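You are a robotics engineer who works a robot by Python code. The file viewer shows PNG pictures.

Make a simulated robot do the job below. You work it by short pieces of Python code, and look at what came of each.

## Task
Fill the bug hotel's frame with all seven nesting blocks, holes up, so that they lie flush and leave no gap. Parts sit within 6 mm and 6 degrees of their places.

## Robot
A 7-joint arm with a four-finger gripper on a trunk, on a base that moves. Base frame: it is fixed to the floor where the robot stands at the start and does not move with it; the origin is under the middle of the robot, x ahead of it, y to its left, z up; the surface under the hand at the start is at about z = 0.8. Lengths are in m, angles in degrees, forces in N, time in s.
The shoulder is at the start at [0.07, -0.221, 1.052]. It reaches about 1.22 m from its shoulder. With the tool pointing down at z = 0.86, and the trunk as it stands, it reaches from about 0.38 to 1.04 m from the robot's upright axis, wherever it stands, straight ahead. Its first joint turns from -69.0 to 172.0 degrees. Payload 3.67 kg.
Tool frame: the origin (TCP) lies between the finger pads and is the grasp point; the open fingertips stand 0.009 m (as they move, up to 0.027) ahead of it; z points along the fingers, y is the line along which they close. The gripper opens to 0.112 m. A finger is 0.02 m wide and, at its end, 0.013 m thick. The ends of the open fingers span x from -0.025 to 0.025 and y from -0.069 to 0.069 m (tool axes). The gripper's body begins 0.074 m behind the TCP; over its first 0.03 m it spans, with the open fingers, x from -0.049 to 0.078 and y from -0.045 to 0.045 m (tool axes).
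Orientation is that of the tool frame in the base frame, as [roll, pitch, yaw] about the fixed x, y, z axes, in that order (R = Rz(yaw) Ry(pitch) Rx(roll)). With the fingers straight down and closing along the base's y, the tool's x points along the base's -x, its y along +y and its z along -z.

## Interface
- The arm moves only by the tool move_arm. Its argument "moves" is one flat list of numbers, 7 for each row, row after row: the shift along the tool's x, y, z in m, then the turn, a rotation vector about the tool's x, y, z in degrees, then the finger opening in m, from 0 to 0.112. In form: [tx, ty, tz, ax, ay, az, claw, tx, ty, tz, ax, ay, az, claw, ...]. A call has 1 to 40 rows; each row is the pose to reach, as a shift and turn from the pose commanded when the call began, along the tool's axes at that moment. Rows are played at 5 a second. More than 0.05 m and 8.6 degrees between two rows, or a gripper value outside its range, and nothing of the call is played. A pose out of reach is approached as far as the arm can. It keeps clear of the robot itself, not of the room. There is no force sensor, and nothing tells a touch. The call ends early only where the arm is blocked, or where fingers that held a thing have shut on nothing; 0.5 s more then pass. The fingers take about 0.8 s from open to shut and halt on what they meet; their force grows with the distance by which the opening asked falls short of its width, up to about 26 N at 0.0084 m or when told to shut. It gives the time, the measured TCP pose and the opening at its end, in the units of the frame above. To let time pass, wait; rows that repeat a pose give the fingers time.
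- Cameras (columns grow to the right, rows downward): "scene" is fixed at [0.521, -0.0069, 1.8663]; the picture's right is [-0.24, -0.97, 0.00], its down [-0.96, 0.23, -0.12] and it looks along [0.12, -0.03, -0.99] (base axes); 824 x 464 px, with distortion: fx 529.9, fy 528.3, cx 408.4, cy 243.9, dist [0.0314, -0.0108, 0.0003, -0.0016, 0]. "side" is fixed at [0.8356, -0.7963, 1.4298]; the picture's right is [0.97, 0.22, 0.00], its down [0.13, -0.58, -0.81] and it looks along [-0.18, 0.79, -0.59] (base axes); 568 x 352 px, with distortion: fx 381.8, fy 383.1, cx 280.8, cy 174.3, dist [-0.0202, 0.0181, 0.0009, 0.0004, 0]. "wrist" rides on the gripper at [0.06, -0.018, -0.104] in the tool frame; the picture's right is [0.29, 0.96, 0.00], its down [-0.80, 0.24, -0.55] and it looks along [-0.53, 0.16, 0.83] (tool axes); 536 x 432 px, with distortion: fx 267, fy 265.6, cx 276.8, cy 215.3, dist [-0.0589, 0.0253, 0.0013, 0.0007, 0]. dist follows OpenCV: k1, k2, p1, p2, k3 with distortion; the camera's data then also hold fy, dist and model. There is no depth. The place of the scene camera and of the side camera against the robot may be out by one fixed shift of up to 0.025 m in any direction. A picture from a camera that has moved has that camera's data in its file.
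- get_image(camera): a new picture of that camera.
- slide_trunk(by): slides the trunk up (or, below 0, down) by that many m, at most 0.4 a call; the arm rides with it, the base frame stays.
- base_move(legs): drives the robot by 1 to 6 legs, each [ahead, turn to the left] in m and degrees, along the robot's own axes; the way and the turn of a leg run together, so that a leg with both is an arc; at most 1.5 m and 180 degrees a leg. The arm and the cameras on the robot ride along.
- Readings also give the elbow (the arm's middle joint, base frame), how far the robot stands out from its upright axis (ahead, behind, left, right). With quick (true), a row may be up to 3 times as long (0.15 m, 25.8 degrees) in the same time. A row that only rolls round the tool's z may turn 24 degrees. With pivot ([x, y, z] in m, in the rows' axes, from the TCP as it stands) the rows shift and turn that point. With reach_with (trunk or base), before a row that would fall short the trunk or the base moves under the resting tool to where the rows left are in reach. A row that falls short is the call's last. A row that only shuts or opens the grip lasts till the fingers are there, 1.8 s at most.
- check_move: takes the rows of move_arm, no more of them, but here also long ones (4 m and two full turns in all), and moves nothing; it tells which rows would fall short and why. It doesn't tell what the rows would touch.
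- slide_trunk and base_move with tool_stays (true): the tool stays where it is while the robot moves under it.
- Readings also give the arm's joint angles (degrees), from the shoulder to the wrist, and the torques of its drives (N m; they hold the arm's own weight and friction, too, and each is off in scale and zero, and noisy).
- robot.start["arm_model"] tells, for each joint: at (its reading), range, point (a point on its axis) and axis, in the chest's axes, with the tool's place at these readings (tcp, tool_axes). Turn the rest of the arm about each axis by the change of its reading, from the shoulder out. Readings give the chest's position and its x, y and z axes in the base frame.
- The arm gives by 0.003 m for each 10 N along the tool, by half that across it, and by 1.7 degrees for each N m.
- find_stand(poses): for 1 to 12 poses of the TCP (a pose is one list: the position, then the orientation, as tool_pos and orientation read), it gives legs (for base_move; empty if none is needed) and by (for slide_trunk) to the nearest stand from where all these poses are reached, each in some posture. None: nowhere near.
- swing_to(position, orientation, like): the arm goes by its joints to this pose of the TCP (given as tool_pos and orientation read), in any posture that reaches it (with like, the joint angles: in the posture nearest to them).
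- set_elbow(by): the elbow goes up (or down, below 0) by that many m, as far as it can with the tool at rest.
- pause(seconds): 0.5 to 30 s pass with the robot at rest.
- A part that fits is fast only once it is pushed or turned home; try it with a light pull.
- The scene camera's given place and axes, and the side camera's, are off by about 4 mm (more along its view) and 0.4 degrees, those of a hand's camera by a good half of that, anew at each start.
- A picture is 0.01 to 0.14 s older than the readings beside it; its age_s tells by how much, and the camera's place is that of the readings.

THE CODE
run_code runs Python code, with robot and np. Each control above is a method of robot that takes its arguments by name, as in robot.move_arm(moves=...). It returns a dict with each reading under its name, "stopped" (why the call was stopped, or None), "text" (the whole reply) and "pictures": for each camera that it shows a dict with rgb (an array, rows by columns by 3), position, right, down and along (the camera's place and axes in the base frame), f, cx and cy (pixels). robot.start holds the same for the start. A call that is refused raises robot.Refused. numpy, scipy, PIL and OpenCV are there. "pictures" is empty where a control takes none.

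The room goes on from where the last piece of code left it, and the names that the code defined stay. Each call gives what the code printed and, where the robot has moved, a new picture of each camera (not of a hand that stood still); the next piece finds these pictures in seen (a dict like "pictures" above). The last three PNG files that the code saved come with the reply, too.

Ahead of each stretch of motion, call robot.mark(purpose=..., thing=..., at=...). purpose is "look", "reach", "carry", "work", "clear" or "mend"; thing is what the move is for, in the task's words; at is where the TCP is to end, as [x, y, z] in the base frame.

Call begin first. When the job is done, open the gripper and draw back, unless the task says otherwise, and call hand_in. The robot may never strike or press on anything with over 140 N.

Request:
begin()

```text
The code runs in /workdir/runs/start0.
clock: 0.0
tool_pos: [0.6164, -0.3969, 1.1658]
orientation: [-179.9, 0.0, 180.0]
finger_gap: 0.1119
joint angles: [169.6, 0.0, -20.2, 105.4, 4.0, -64.9, -21.6]
joint torques: [26.66, -7.73, -0.45, -15.52, 0.17, 0.08, -0.23]
elbow: [0.1977, -0.236, 1.5582]
trunk travel left (down, up): [-0.5, 0.34]
robot x, y, heading: [-0.0007, -0.0021, -0.1]
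stands out: [0.679, 0.28, 0.3, 0.476]
chest position: [0.0001, -0.001, 1.0522]
chest axes: [[1.0, 0.0, -0.0001], [0.0, 1.0, 0.0003], [0.0001, -0.0003, 1.0]]
at 0 s; pictures: scene, wrist, side
```

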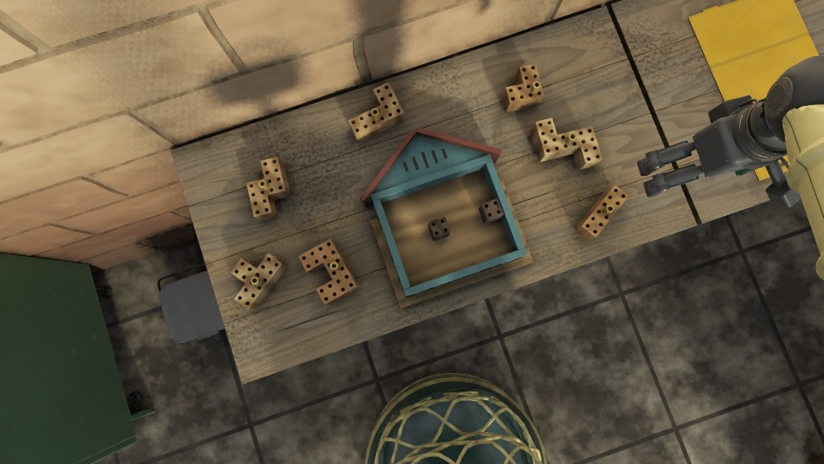

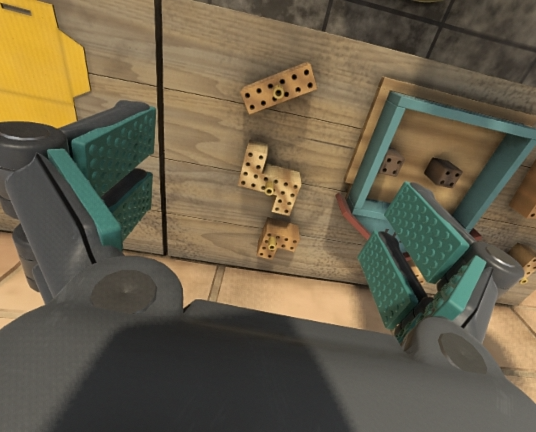

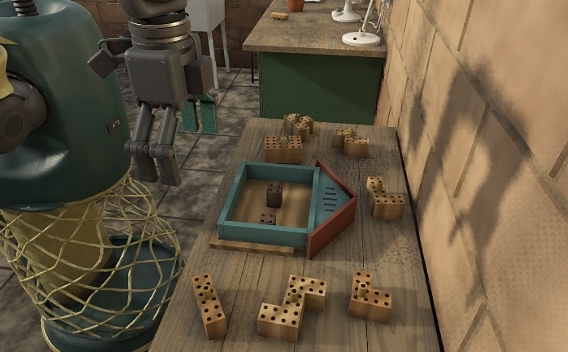

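```python
from PIL import Image
import cv2
print(robot.start.keys())
P=robot.start['pictures']
for k,v in P.items():
    print(k,{a:b for a,b in v.items() if a!='rgb'})
    Image.fromarray(v['rgb']).save(f'{k}0.png')
print(robot.start['arm_model'])
print(robot.start['text'])
def crop(rgb,x0,y0,x1,y1,s,name):
    im=cv2.resize(rgb[y0:y1,x0:x1],None,fx=s,fy=s,interpolation=cv2.INTER_CUBIC)
    Image.fromarray(im).save(name)
crop(P['scene']['rgb'],210,60,430,330,5,'a.png')
crop(P['scene']['rgb'],340,50,660,320,4,'b.png')
crop(P['side']['rgb'],170,100,440,352,5,'c.png')
```

```text
dict_keys(['stopped', 'text', 'clock', 'tool_pos', 'orientation', 'finger_gap', 'joint angles', 'joint torques', 'elbow', 'trunk travel left (down, up)', 'robot x, y, heading', 'stands out', 'chest position', 'chest axes', 'pictures', 'arm_model'])
scene {'position': array([ 0.521 , -0.0069,  1.8663]), 'right': array([-0.2353, -0.9719,  0.    ]), 'down': array([-0.965 ,  0.2336, -0.1196]), 'along': array([ 0.1163, -0.0281, -0.9928]), 'f': 529.9, 'cx': 408.4, 'cy': 243.9, 'fy': 528.3, 'dist': array([ 0.0314, -0.0108,  0.0003, -0.0016,  0.    ]), 'model': 'radial', 'age_s': 0.079}
wrist {'position': array([ 0.5559, -0.4152,  1.2694]), 'right': array([-2.876e-01,  9.578e-01,  3.000e-04]), 'down': array([0.7972, 0.2392, 0.5543]), 'along': array([ 0.5308,  0.1596, -0.8323]), 'f': 267.0, 'cx': 276.8, 'cy': 215.3, 'fy': 265.6, 'dist': array([-0.0589,  0.0253,  0.0013,  0.0007,  0.    ]), 'model': 'radial', 'age_s': 0.087}
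side {'position': array([ 0.8356, -0.7963,  1.4298]), 'right': array([0.9747, 0.2233, 0.    ]), 'down': array([ 0.1319, -0.5756, -0.807 ]), 'along': array([-0.1802,  0.7866, -0.5905]), 'f': 381.8, 'cx': 280.8, 'cy': 174.3, 'fy': 383.1, 'dist': array([-0.0202,  0.0181,  0.0009,  0.0004,  0.    ]), 'model': 'radial', 'age_s': 0.092}
{'at': [169.6, -0.02, -20.18, 105.41, 3.97, -64.88, -21.56], 'range': [[-66.0, 170.0], [-23.0, 147.0], [-147.0, 147.0], [2.0, 144.0], [-164.0, 164.0], [-115.0, 115.0], [-172.0, 172.0]], 'point': [[0.0699, -0.1358, 0.0001], [0.0699, -0.2211, 0.0002], [0.098, -0.221, 0.1536], [0.1975, -0.2334, 0.5054], [0.3421, -0.2878, 0.4733], [0.617, -0.3965, 0.3348], [0.617, -0.3965, 0.2798]], 'axis': [[0.0, -1.0, 0.0003], [0.9836, -0.0001, -0.1805], [0.1805, 0.0007, 0.9836], [0.3392, 0.9386, -0.0629], [0.8421, -0.3328, -0.4244], [-0.3674, -0.9301, 0.0003], [0.0001, -0.0003, -1.0]], 'slides': [False, False, False, False, False, False, False], 'tcp': [0.617, -0.3965, 0.1133], 'tool_axes': [[-1.0, 0.0, -0.0001], [0.0, 1.0, -0.0003], [0.0001, -0.0003, -1.0]]}
clock: 0.0
tool_pos: [0.6164, -0.3969, 1.1658]
orientation: [-179.9, 0.0, 180.0]
finger_gap: 0.1119
joint angles: [169.6, 0.0, -20.2, 105.4, 4.0, -64.9, -21.6]
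joint torques: [26.66, -7.73, -0.45, -15.52, 0.17, 0.08, -0.23]
elbow: [0.1977, -0.236, 1.5582]
trunk travel left (down, up): [-0.5, 0.34]
robot x, y, heading: [-0.0007, -0.0021, -0.1]
stands out: [0.679, 0.28, 0.3, 0.476]
chest position: [0.0001, -0.001, 1.0522]
chest axes: [[1.0, 0.0, -0.0001], [0.0, 1.0, 0.0003], [0.0001, -0.0003, 1.0]]
at 0 s; pictures: a.png, b.png, c.png
```

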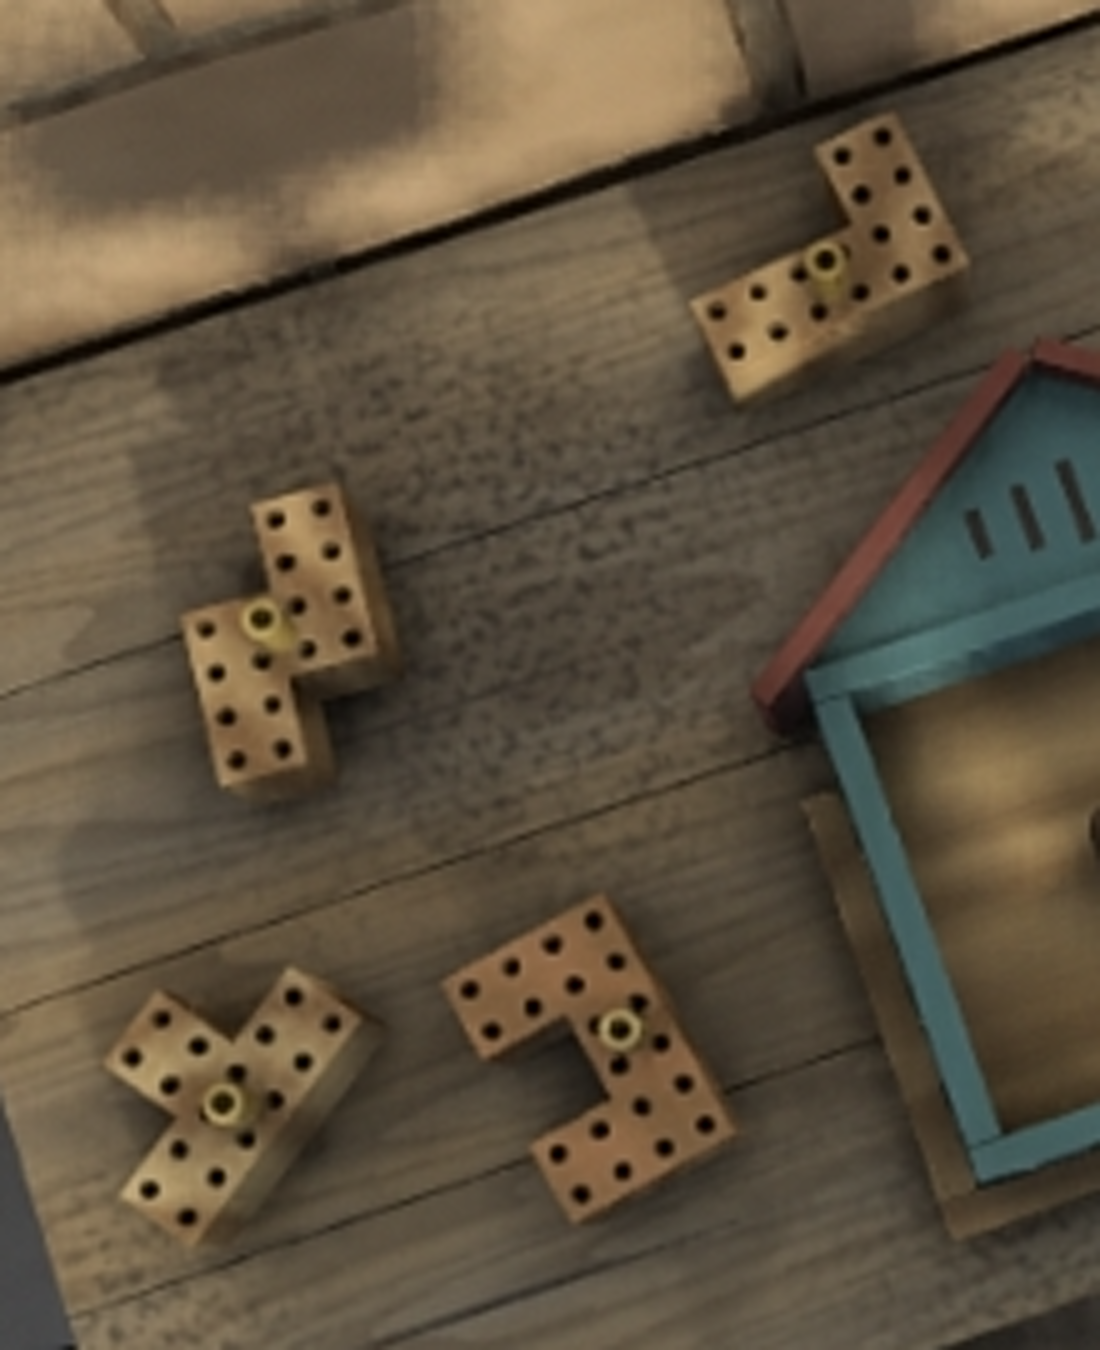

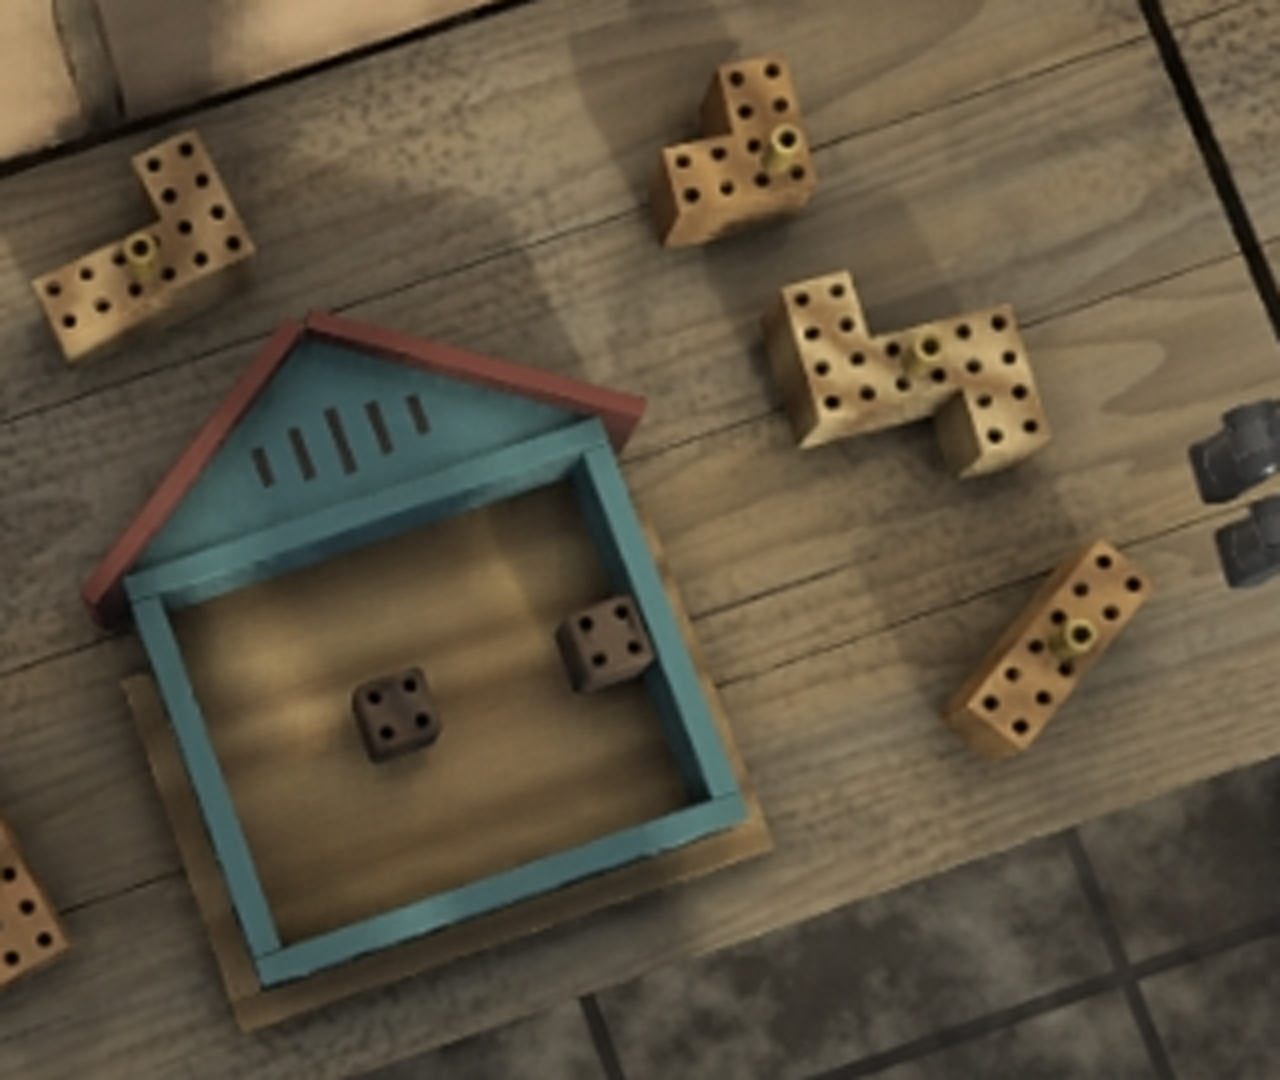

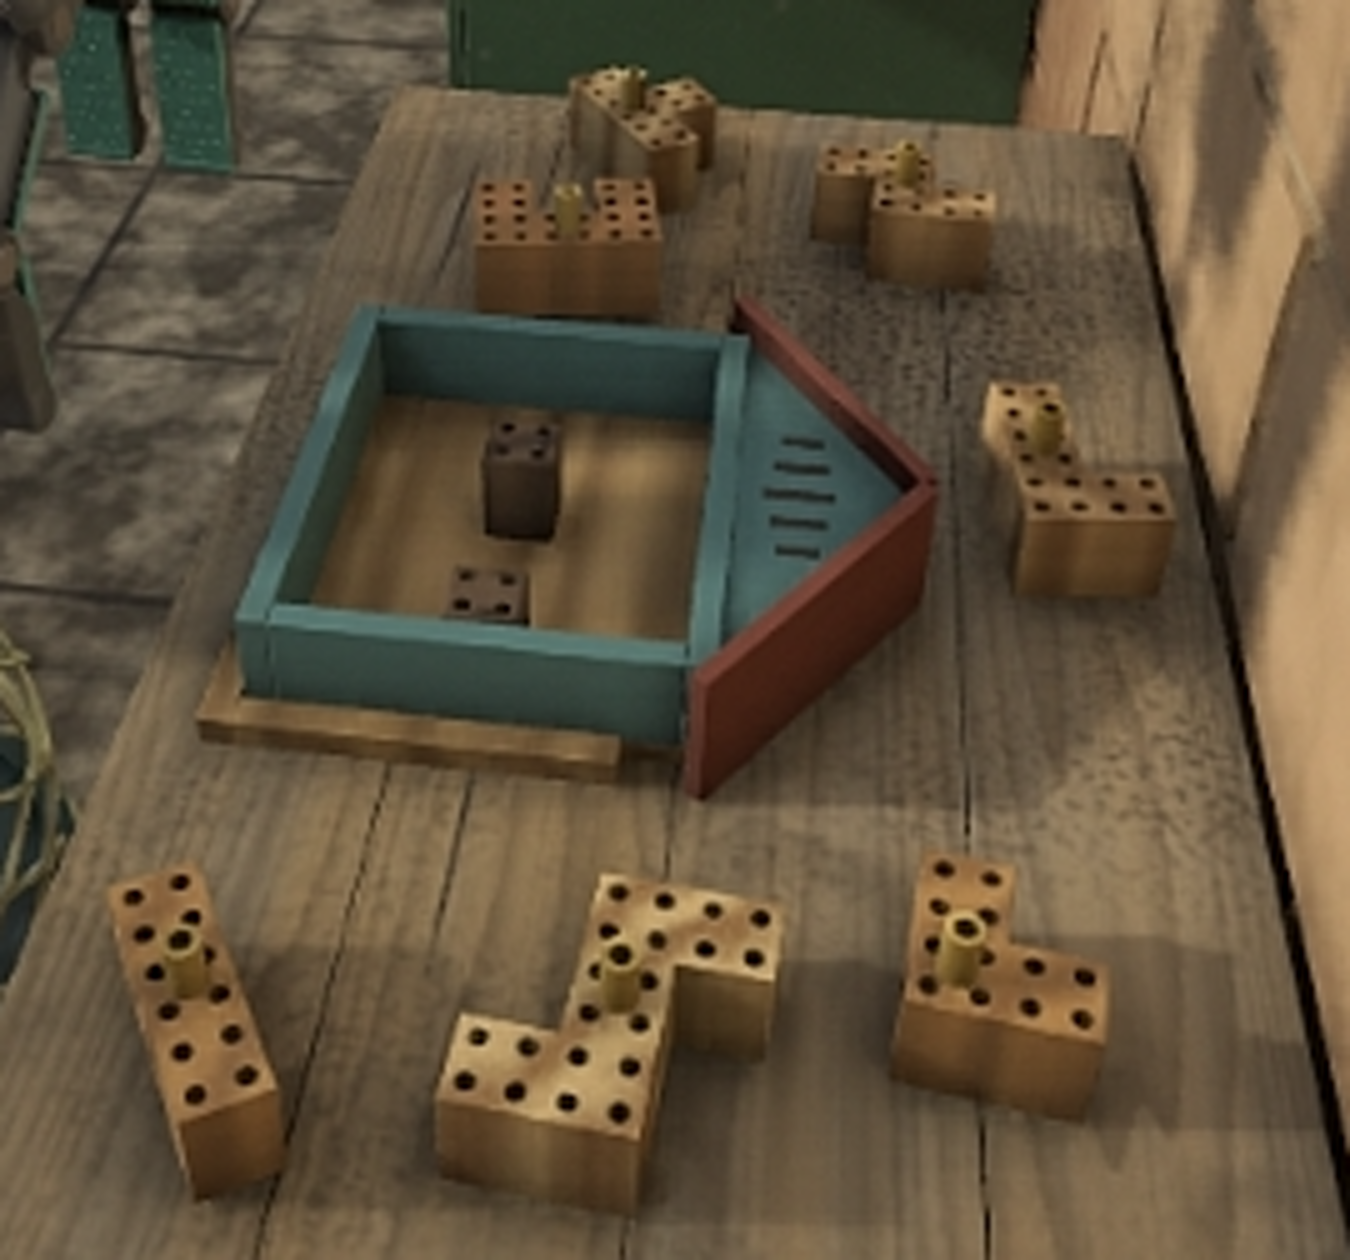

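```python
from scipy.spatial.transform import Rotation as Rot
from scipy.optimize import least_squares
def camR(c): 
    R=np.array([c['right'],c['down'],c['along']],float)
    U,_,Vt=np.linalg.svd(R); return U@Vt
def K(c): return np.array([[c['f'],0,c['cx']],[0,c['fy'],c['cy']],[0,0,1]])
def proj(c,X):
    X=np.atleast_2d(np.array(X,float))
    Y=(X-np.array(c['position']))@camR(c).T
    x=Y[:,0]/Y[:,2]; y=Y[:,1]/Y[:,2]
    k1,k2,p1,p2,k3=c['dist']; r2=x*x+y*y
    f=1+k1*r2+k2*r2*r2+k3*r2**3
    xd=x*f+2*p1*x*y+p2*(r2+2*x*x); yd=y*f+p1*(r2+2*y*y)+2*p2*x*y
    return np.c_[c['f']*xd+c['cx'],c['fy']*yd+c['cy']]
def rays(c,uv):
    uv=np.atleast_2d(np.array(uv,float))
    n=cv2.undistortPointsIter(uv.reshape(-1,1,2),K(c),np.array(c['dist'],float),None,None,(3,50,1e-9)).reshape(-1,2)
    return np.c_[n,np.ones(len(n))]@camR(c)
def onz(c,uv,z):
    d=rays(c,uv); p=np.array(c['position'])
    return p+d*((z-p[2])/d[:,2])[:,None]
def tri(obs):
    A=np.zeros((3,3));b=np.zeros(3)
    for c,uv in obs:
        d=rays(c,uv)[0]; d/=np.linalg.norm(d); M=np.eye(3)-np.outer(d,d)
        A+=M;b+=M@np.array(c['position'])
    X=np.linalg.solve(A,b)
    return X,[np.round(proj(c,X)[0]-uv,1) for c,uv in obs]
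def ortho(c,z,x0,x1,y0,y1,res=0.0005):
    xs=np.arange(x1,x0,-res); ys=np.arange(y1,y0,-res)
    XX,YY=np.meshgrid(xs,ys,indexing='ij')
    uv=proj(c,np.c_[XX.ravel(),YY.ravel(),np.full(XX.size,z)]).astype(np.float32)
    return cv2.remap(c['rgb'],uv[:,0].reshape(XX.shape),uv[:,1].reshape(XX.shape),cv2.INTER_CUBIC)
S,W,D=P['scene'],P['wrist'],P['side']
crop(W['rgb'],220,50,340,270,6,'a.png')
crop(W['rgb'],330,60,536,290,5,'b.png')
# knob tops
b=lambda u,v:((u+.5)/4-.5+340,(v+.5)/4-.5+50)
c_=lambda u,v:((u+.5)/5-.5+170,(v+.5)/5-.5+100)
for s,d in [(b(1080,634),c_(181,938)),(b(930,347),c_(620,955)),(b(787,139),c_(965,928)),(b(141,247),c_(1052,413)),(b(1029,426),c_(619,1112)),(b(995,435),c_(478,1037)),(b(999,322),c_(619,1112)),(b(1133,584),c_(195,1095))]:
    print(tri([(S,s),(D,d)]))
Image.fromarray(ortho(S,0.85,0.45,1.0,-0.48,0.42,0.0006)).save('c.png')
```

```text
(array([ 0.61432285, -0.41818298,  0.88214649]), [array([-0.4, -0.5]), array([-0.7,  0.1])])
(array([ 0.76494147, -0.38893357,  0.88002026]), [array([0., 0.]), array([ 0., -0.])])
(array([ 0.88120492, -0.35007452,  0.87928616]), [array([0.2, 0.4]), array([ 0.5, -0.1])])
(array([ 0.90526703, -0.03303702,  0.87341337]), [array([0., 0.]), array([ 0., -0.])])
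(array([ 0.74825952, -0.43315299,  0.84378037]), [array([ -6.5, -11.1]), array([-15. ,   1.4])])
(array([ 0.72061435, -0.41635897,  0.8573137 ]), [array([-0.1, -0.1]), array([-0.2,  0. ])])
(array([ 0.77432821, -0.4337177 ,  0.85787357]), [array([0.1, 0.1]), array([ 0.2, -0. ])])
(array([ 0.63368899, -0.45998719,  0.85820234]), [array([-0.2, -0.2]), array([-0.4,  0. ])])
at 0 s; pictures: a.png, b.png, c.png
```

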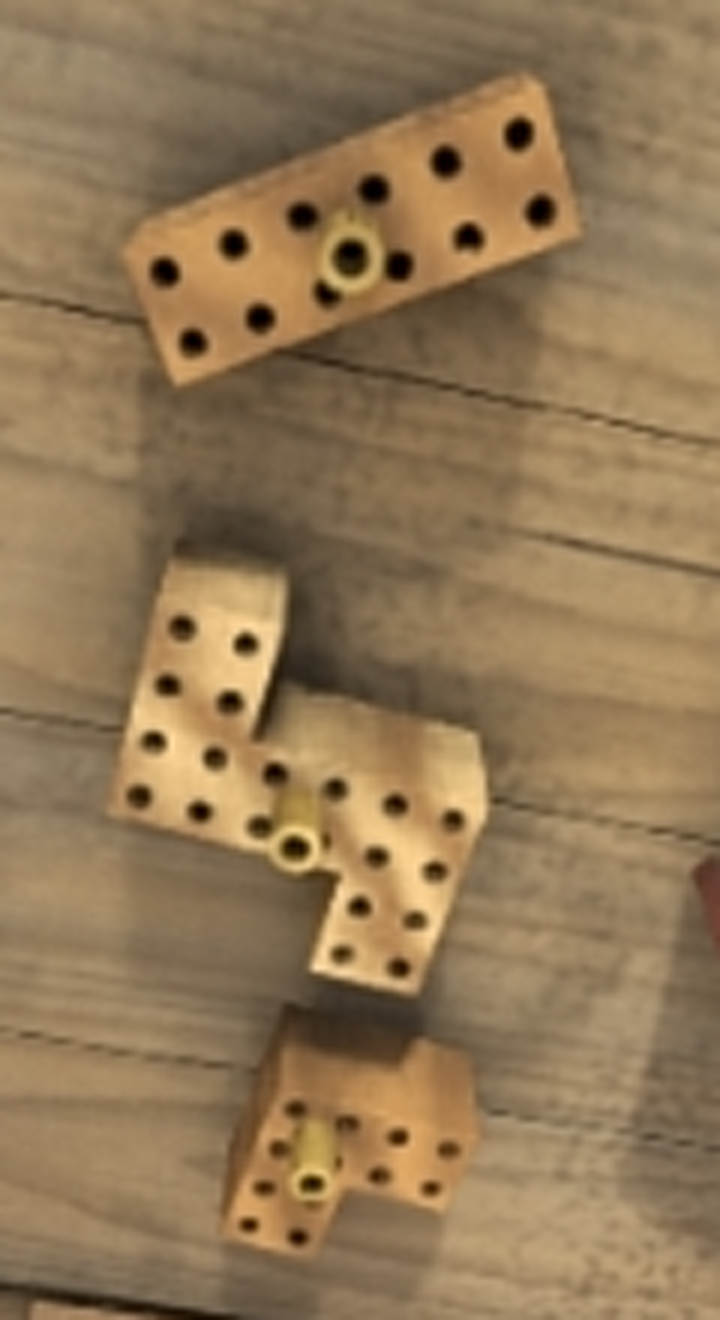

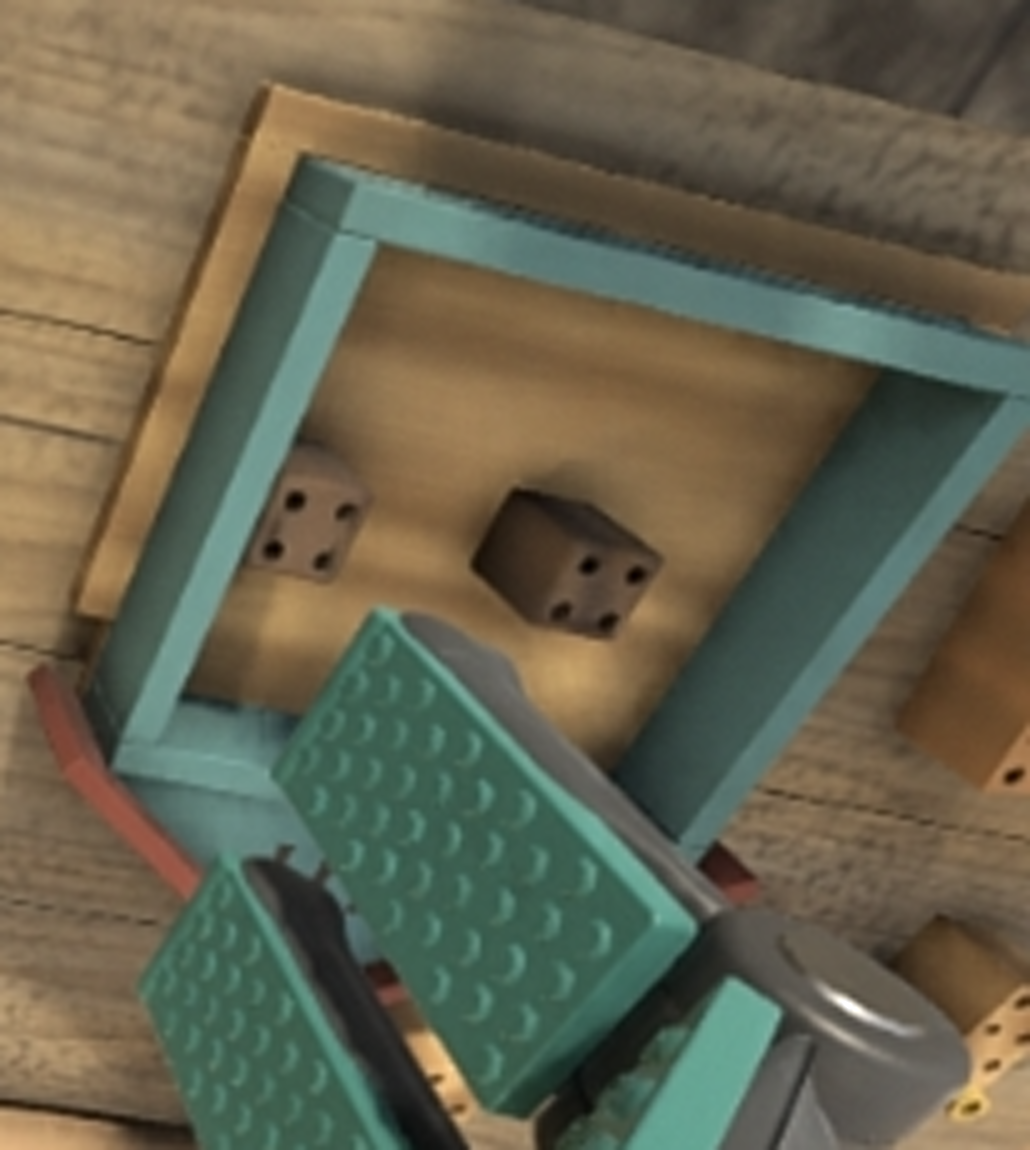

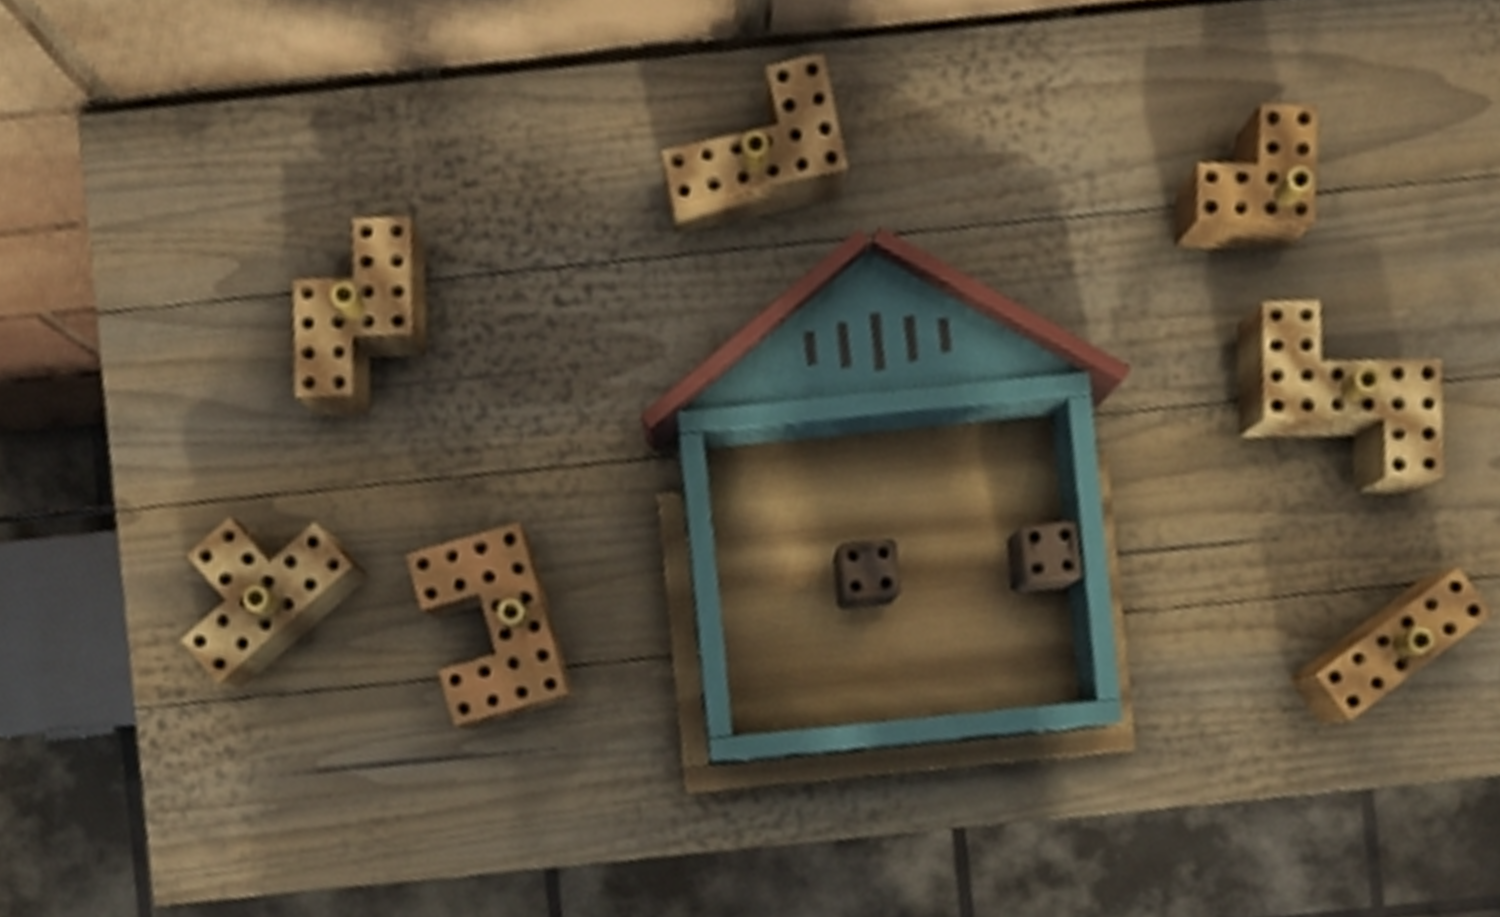

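```python
cells={'I':[(0,-1),(0,0),(0,1)],'Z':[(0,0),(0,1),(1,1),(0,-1),(-1,-1)],'V':[(0,0),(1,0),(0,1)],
'L':[(0,0),(0,1),(0,-1),(1,-1)],'S':[(0,.5),(-1,.5),(0,-.5),(1,-.5)],'T':[(0,0),(0,1),(0,-1),(1,0)],
'U':[(0,0),(1,0),(1,1),(-1,0),(-1,1)],'F':[(0,.5),(0,-2.5)]}
free={(i,j+.5) for i in range(-2,3) for j in range(-3,3)}-set(cells['F'])
def rot(c,k):
    for _ in range(k%4): c=(-c[1],c[0])
    return c
pl={}
for n in 'IZVLSTU':
    pl[n]=[];seen_=set()
    for k in range(4):
        for a in np.arange(-3,3.1,.5):
            for b_ in np.arange(-3,3.1,.5):
                s=frozenset((rot(c,k)[0]+a,rot(c,k)[1]+b_) for c in cells[n])
                if s<=free and s not in seen_: seen_.add(s);pl[n].append((k,a,b_,s))
sols=[]
def go(rem,left,cur):
    if not rem: sols.append(dict(cur));return
    c=min(rem)
    for n in left:
        for p in pl[n]:
            if c in p[3] and p[3]<=rem: go(rem-p[3],left-{n},cur+[(n,p)])
go(frozenset(free),set('IZVLSTU'),[])
for s in sols:
    for i in range(2,-3,-1):
        print(' '.join(next((n for n,p in s.items() if (i,j+.5) in p[3]),'#') for j in range(2,-4,-1)))
    print({n:(p[0]*90,float(p[1]),float(p[2])) for n,p in s.items()})
o2=lambda u,v:(1.0-v*.0006,.42-u*.0006)
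pose0={'I':(*o2(1404,646),38),'Z':(*o2(1353,389),1),'V':(*o2(1287,193),-1),'L':(*o2(755,159),13),'S':(*o2(353,306),1),'T':(*o2(266,603),41),'U':(*o2(516,616),16),'F':(*o2(899,566),5)}
def R2(t): t=np.radians(t);return np.array([[np.cos(t),-np.sin(t)],[np.sin(t),np.cos(t)]])
def holes_local(n,p=.036,h=.009):
    return np.array([(c[0]*p+a*h,c[1]*p+b*h) for c in cells[n] for a in(-1,1) for b in(-1,1)])
def holes(n,ps,z,p=.036,h=.009):
    L=holes_local(n,p,h)@R2(ps[2]).T+np.array(ps[:2]); return np.c_[L,np.full(len(L),z)]
def draw(c,pts,box,s,name,lines=()):
    x0,y0,x1,y1=box
    im=cv2.resize(c['rgb'][y0:y1,x0:x1],None,fx=s,fy=s,interpolation=cv2.INTER_CUBIC).copy()
    f=lambda p:(int(round(((p[0]-x0+.5)*s-.5)*16)),int(round(((p[1]-y0+.5)*s-.5)*16)))
    for p in pts: cv2.circle(im,f(p),32,(255,0,0),-1,cv2.LINE_AA,4)
    for l in lines:
        for a,b in zip(l[:-1],l[1:]): cv2.line(im,f(a),f(b),(255,255,0),1,cv2.LINE_AA,4)
    Image.fromarray(im).save(name)
draw(S,np.vstack([proj(S,holes(n,pose0[n],.85)) for n in pose0]),(220,50,650,320),4,'a.png')
```

```text
V V T T T S
V U U T S S
L U # Z S #
L U U Z Z Z
L L I I I Z
{'Z': (0, -1.0, -1.5), 'I': (0, -2.0, -0.5), 'L': (270, -1.0, 2.5), 'U': (180, 0.0, 1.5), 'S': (0, 1.0, -2.0), 'T': (180, 2.0, -0.5), 'V': (180, 2.0, 2.5)}
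at 0 s; pictures: a.png
```

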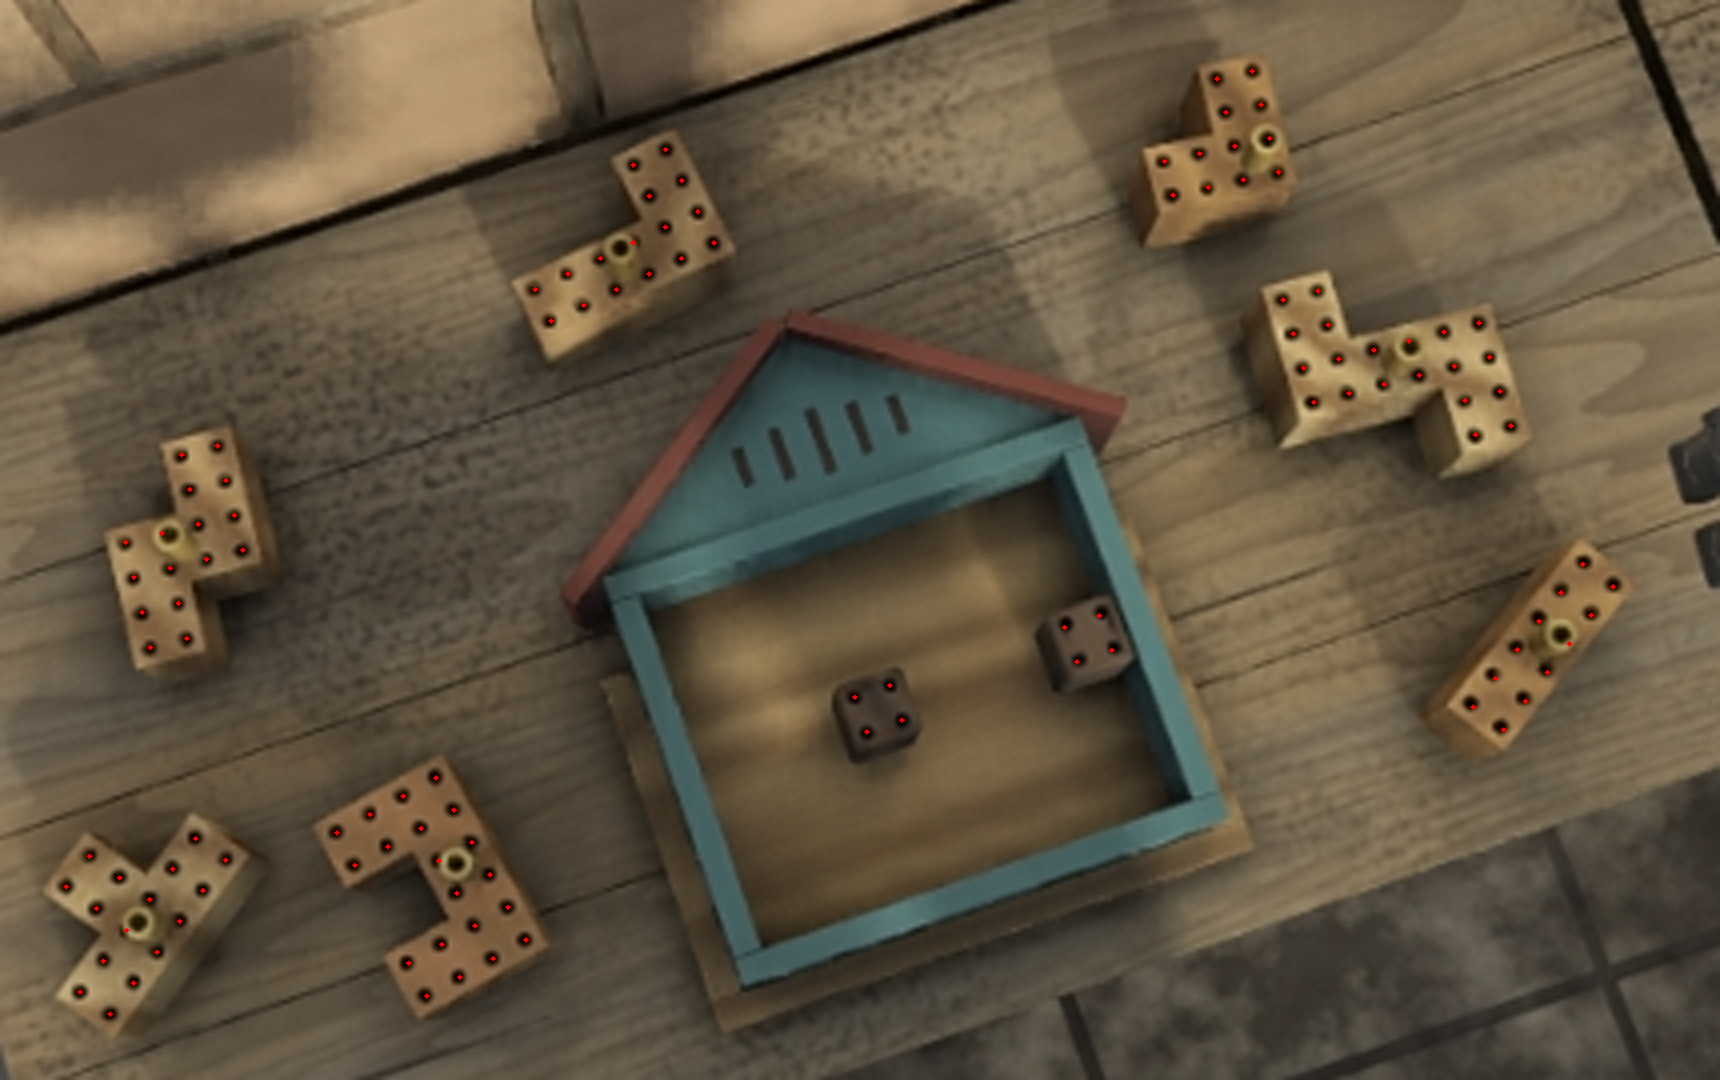

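```python
sol=sols[0]
from scipy import ndimage as ndi
def blobs(c,ks=9,thr=.55,amin=2,amax=2000,up=4):
    g=c['rgb'][...,0].astype(np.float32)*.6+c['rgb'][...,1].astype(np.float32)*.4
    bg=cv2.morphologyEx(g,cv2.MORPH_CLOSE,cv2.getStructuringElement(cv2.MORPH_ELLIPSE,(ks,ks)))
    r=g/np.maximum(bg,1)
    r=cv2.resize(r,None,fx=up,fy=up,interpolation=cv2.INTER_CUBIC)
    lab,n=ndi.label(r<thr)
    out=[]
    for i,sl in enumerate(ndi.find_objects(lab)):
        m=lab[sl]==i+1; a=m.sum()/up/up
        if a<amin or a>amax: continue
        w=np.minimum((thr-r[sl]),.15)*m
        yy,xx=np.mgrid[sl]
        out.append((((w*xx).sum()/w.sum()+.5)/up-.5,((w*yy).sum()/w.sum()+.5)/up-.5,a))
    return np.array(out)
for c,nm,box,s in[(W,'a.png',(220,50,536,290),5),(D,'b.png',(170,100,440,352),5)]:
    B=blobs(c,amin=1)
    draw(c,np.vstack([proj(c,holes(n,pose0[n],.85)) for n in pose0]),box,s,nm,lines=[[p[:2]-[.5,0],p[:2]+[.5,0]] for p in B])
```

```text
at 0 s; pictures: a.png, b.png
```

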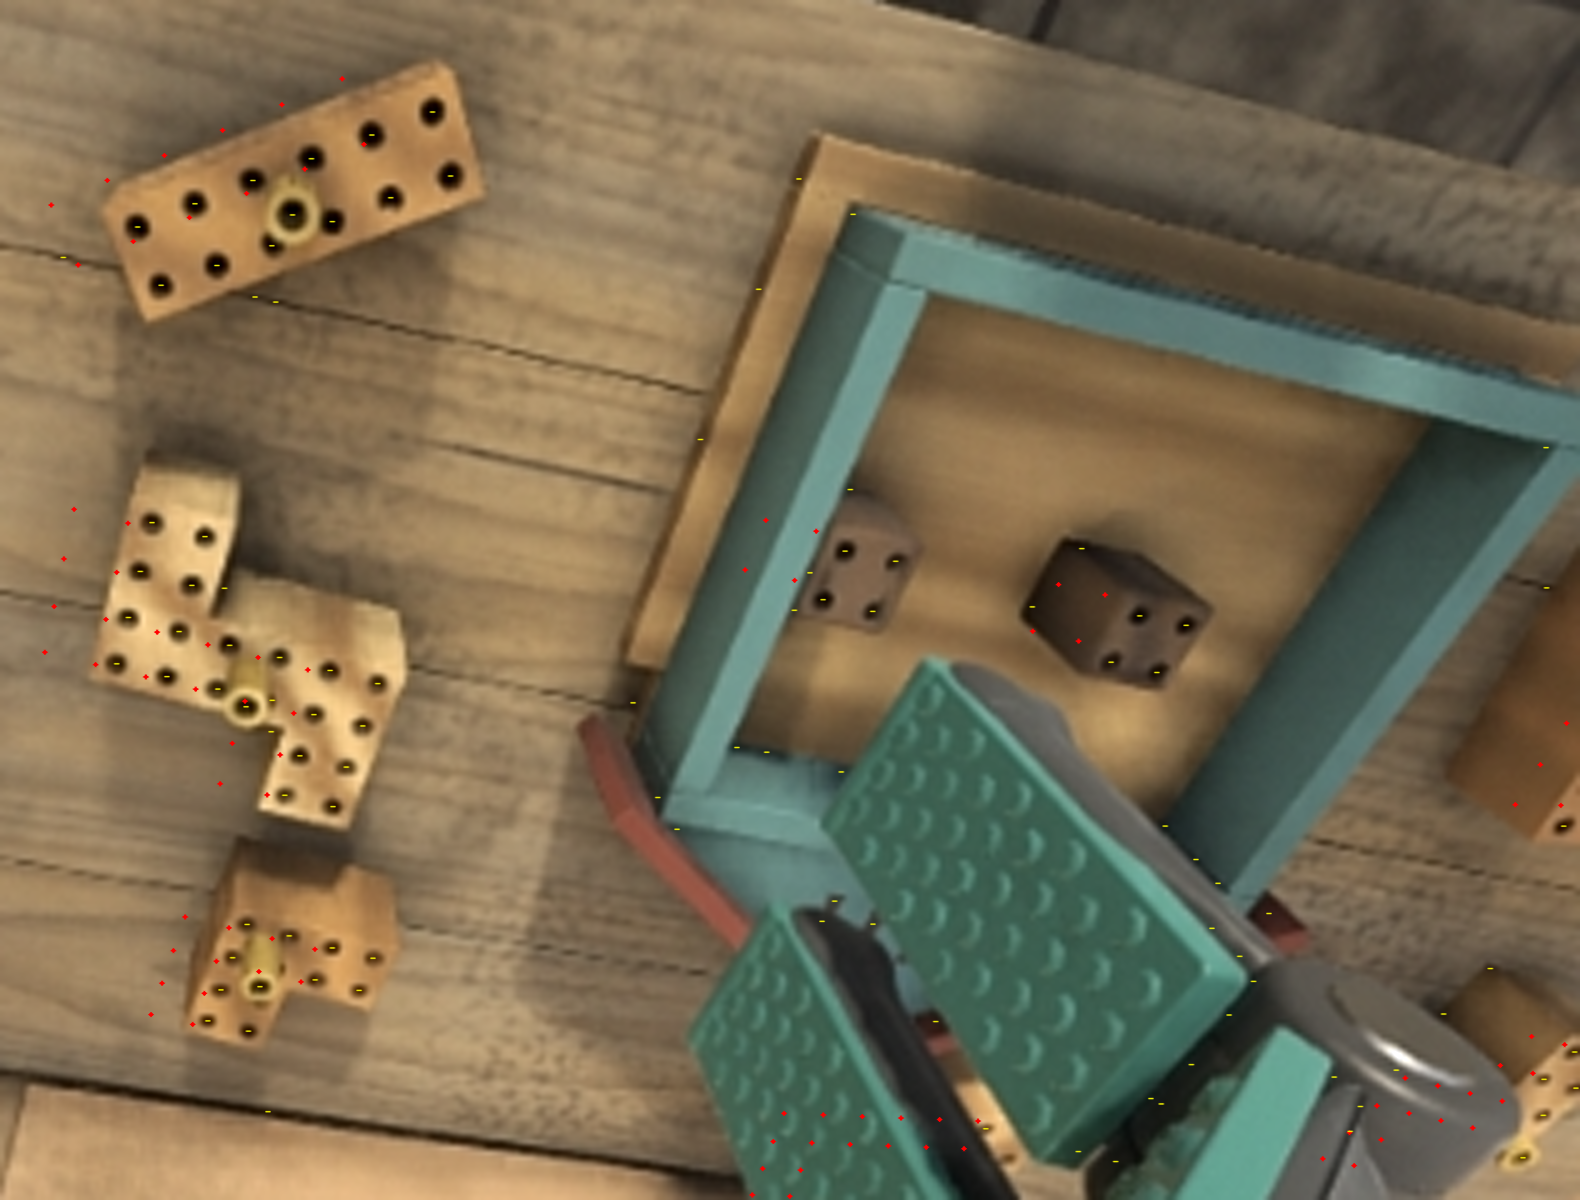

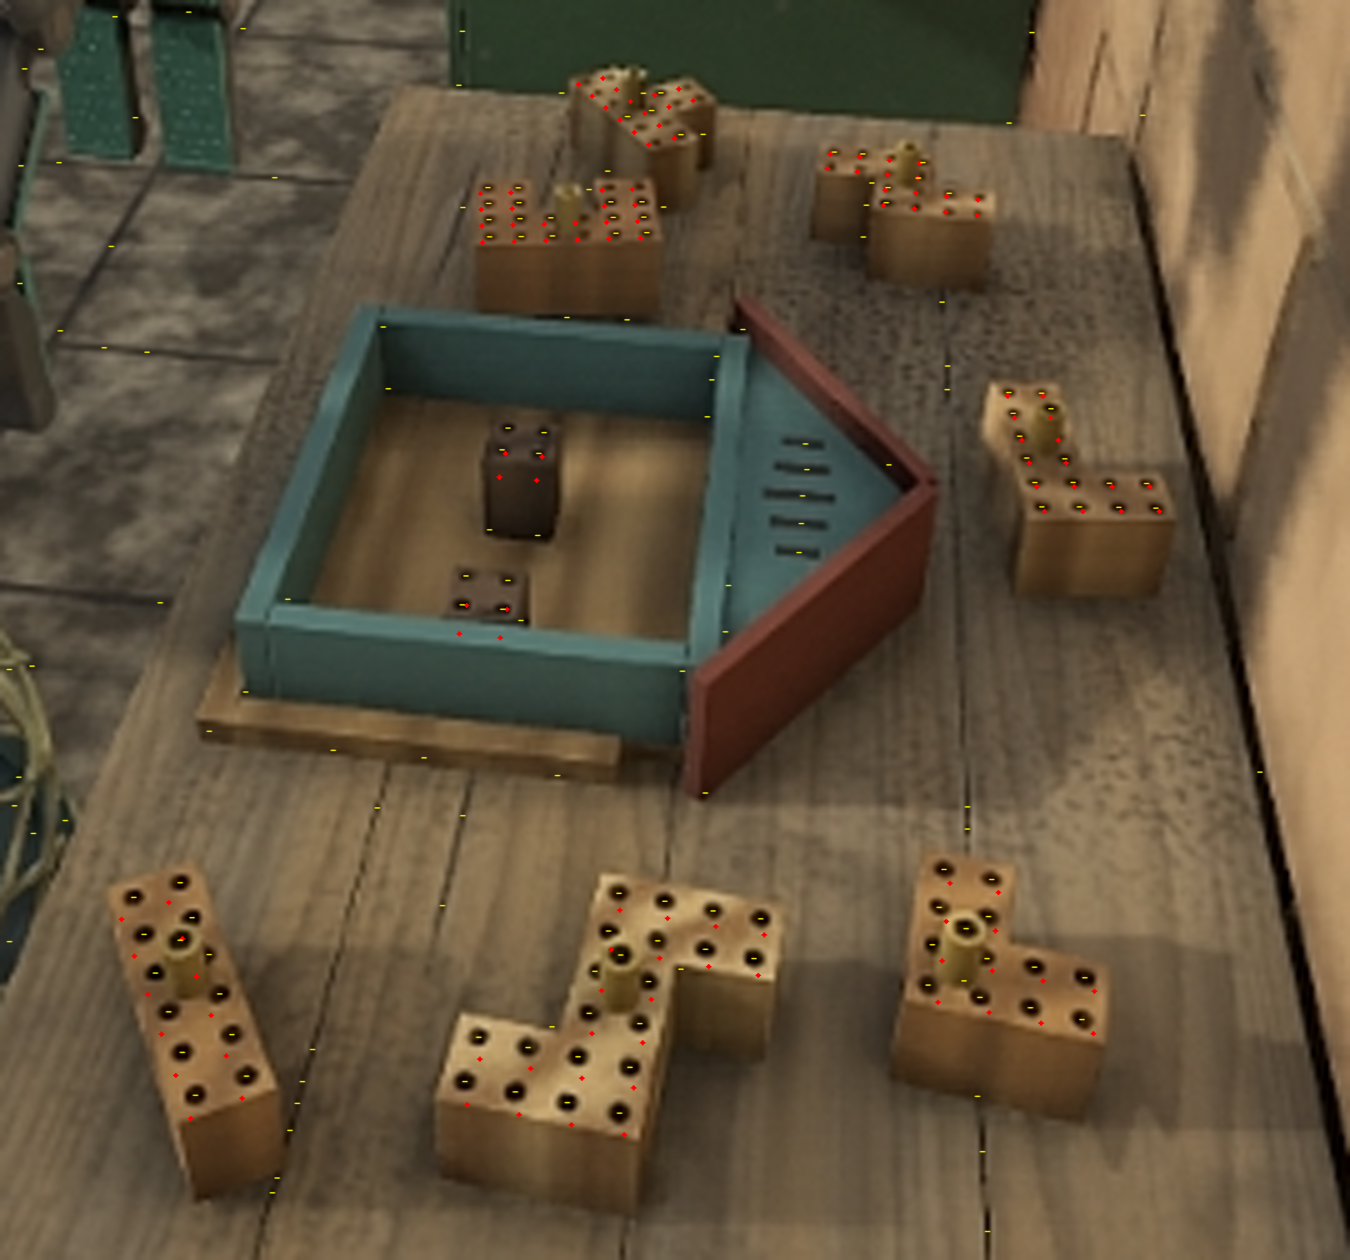

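```python
def match(pred,B,tol,excl=None):
    # pred Nx2 ; refine by affine-free ICP (translation), returns idx, uv
    p=pred.copy()
    for it in range(3):
        d=np.linalg.norm(p[:,None]-B[None,:,:2],axis=2); j=d.argmin(1); ok=d.min(1)<tol
        if ok.sum()<2: return np.array([],int),np.zeros((0,2))
        p=p+np.median(B[j[ok],:2]-p[ok],axis=0)
    d=np.linalg.norm(p[:,None]-B[None,:,:2],axis=2); j=d.argmin(1); ok=d.min(1)<tol
    if excl is not None: ok&=~excl
    return np.where(ok)[0],B[j[ok],:2]
def pts_local(n,p=.036,h=.009,kh=.023):
    L=holes_local(n,p,h); L=np.c_[L,np.zeros(len(L))]
    return L if n=='F' else np.vstack([L,[0,0,kh]])
def near_knob(n):
    L=pts_local(n); return (np.linalg.norm(L[:,:2],axis=1)<.015)&(L[:,2]==0)&(n!='F')
def pts_world(n,ps,z,**k):
    L=pts_local(n,**k); return np.c_[L[:,:2]@R2(ps[2]).T+np.array(ps[:2]),L[:,2]+z]
OBS=[]
offW={'I':(17.5,5.5),'Z':(14,3.5),'V':(12,1.5),'F':(16,6)}
offD={'I':(2,-4.5),'Z':(-.5,-3.8),'V':(-1.7,-3),'F':(1,-5.3),'L':(-.3,-.6),'U':(1,-1),'S':(.3,-.4)}
for c,cn,off in[(S,'scene',{n:(0,0) for n in pose0}),(W,'wrist',offW),(D,'side',offD)]:
    B=blobs(c,amin=2)
    for n,o in off.items():
        i,uv=match(proj(c,pts_world(n,pose0[n],.85))+o,B,2.0,near_knob(n))
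        OBS.append(dict(c=c,cn=cn,n=n,inst=n+'0',i=i,uv=uv,w=1.))
def corr(c,d):
    # d: shift (camera axes) and small turn (camera axes, deg)
    R=camR(c); c2=dict(c); c2['position']=np.array(c['position'])+d[:3]@R
    R2_=Rot.from_rotvec(np.radians(d[3:6])).as_matrix().T@R
    c2['right'],c2['down'],c2['along']=R2_; return c2
PAR={'scene':np.zeros(6),'side':np.zeros(6),'wrist':np.zeros(6),'shift':np.zeros(3),'g':np.array([.85,.86,.036,.009,.023])}
for n in pose0: PAR[n+'0']=np.array(pose0[n],float)
def cc(c,cn,par=None):
    par=par or PAR
    c2=corr(c,par[cn])
    if cn!='wrist': c2['position']=c2['position']+par['shift']
    return c2
def inst_pts(o,par):
    zt,zf,p,h,kh=par['g']; n=o['n']; q=par[o['inst']]
    if len(q)==3:
        return pts_world(n,q,zt if (o['inst'][1]=='0' and n!='F') else zf,p=p,h=h,kh=kh)
    L=pts_local(n,p=p,h=h,kh=kh)@Rot.from_euler('xyz',q[3:],degrees=True).as_matrix().T+q[:3]
    return L@o['TR'].T+o['Tp']
def ores(o,par): return proj(cc(o['c'],o['cn'],par),inst_pts(o,par)[o['i']])-o['uv']
def BA(verbose=True):
    keys=list(PAR); sz=[len(PAR[k]) for k in keys]; ix=np.cumsum([0]+sz)
    un=lambda x:{k:x[ix[i]:ix[i+1]] for i,k in enumerate(keys)}
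    def f(x):
        par=un(x); r=[ores(o,par).ravel()/.2*o['w'] for o in OBS if len(o['i'])]
        r+=[par['scene']/[.003,.003,.005,.3,.3,.3],par['side']/[.003,.003,.005,.3,.3,.3],par['wrist']/[.0015,.0015,.0025,.17,.17,.17],par['shift']/.015]
        r+=[(x-x0)*1e-3]
        return np.concatenate(r)
    x0=np.concatenate([PAR[k] for k in keys])
    s=least_squares(f,x0,x_scale='jac',loss='soft_l1',f_scale=2.)
    PAR.update(un(s.x)); sd=un(np.sqrt(np.diag(np.linalg.pinv(s.jac.T@s.jac))))
    if verbose:
        for k in keys: print(k,np.round(PAR[k],4),'+-',np.round(sd[k],4))
        print([(o['cn'],o['inst'],len(o['i']),round(float(np.sqrt((ores(o,PAR)**2).mean())),2)) for o in OBS if len(o['i'])])
np.set_printoptions(suppress=True,linewidth=160)
BA()
for o in OBS:
    if o['n']!='F' and len(pts_local(o['n']))-1 in o['i']: print(o['cn'],o['n'],ores(o,PAR)[-1].round(2))
```

```text
scene [-0.0014 -0.0004  0.0032 -0.0571 -0.1748  0.278 ] +- [0.0029 0.0026 0.0041 0.0955 0.093  0.1413]
side [-0.0009 -0.0006 -0.0027 -0.0746 -0.0049 -0.3034] +- [0.0025 0.0029 0.0039 0.0428 0.1187 0.0968]
wrist [-0.0001 -0.     -0.0001 -0.0972 -0.1737 -0.2195] +- [0.0015 0.0015 0.0025 0.0964 0.1114 0.1273]
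shift [0.0008 0.0174 0.0002] +- [0.003  0.0032 0.0038]
g [0.8506 0.8608 0.036  0.009  0.0243] +- [0.0033 0.0032 0.0002 0.0001 0.0003]
I0 [ 0.6132 -0.3982 36.6563] +- [0.0019 0.0017 0.1765]
Z0 [ 0.7653 -0.3682  0.5383] +- [0.0023 0.0018 0.1614]
V0 [ 0.8823 -0.3294 -1.6912] +- [0.0027 0.0019 0.2242]
L0 [ 0.9046 -0.0118 12.3359] +- [0.003  0.003  0.2096]
S0 [0.8177 0.229  0.8102] +- [0.0029 0.0041 0.2257]
T0 [ 0.6411  0.2816 40.8313] +- [0.0026 0.0044 0.2273]
U0 [ 0.6325  0.1324 15.5082] +- [0.0024 0.0036 0.1914]
F0 [ 0.6599 -0.0963  5.1324] +- [0.0022 0.0025 0.1671]
[('scene', 'I0', 9, 0.09), ('scene', 'Z0', 17, 0.07), ('scene', 'V0', 9, 0.09), ('scene', 'L0', 13, 0.09), ('scene', 'S0', 13, 0.11), ('scene', 'T0', 13, 0.09), ('scene', 'U0', 17, 0.07), ('scene', 'F0', 8, 0.12), ('wrist', 'I0', 9, 0.09), ('wrist', 'Z0', 17, 0.09), ('wrist', 'V0', 8, 0.13), ('wrist', 'F0', 8, 0.09), ('side', 'I0', 9, 0.08), ('side', 'Z0', 17, 0.08), ('side', 'V0', 9, 0.07), ('side', 'F0', 8, 0.19), ('side', 'L0', 11, 0.25), ('side', 'U0', 4, 0.1), ('side', 'S0', 1, 0.06)]
scene I [-0.11 -0.06]
scene Z [0.01 0.08]
scene V [-0.05 -0.06]
scene L [0.05 0.13]
scene S [0.16 0.14]
scene T [-0.03 -0.01]
scene U [ 0.01 -0.09]
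wrist I [-0.   -0.07]
wrist Z [-0.05 -0.04]
wrist V [-0.02 -0.02]
side I [-0.08  0.04]
side Z [-0.04 -0.13]
side V [-0.08 -0.05]
side L [-0.1 -0.2]
at 0 s; pictures: none, as the robot has not moved
```

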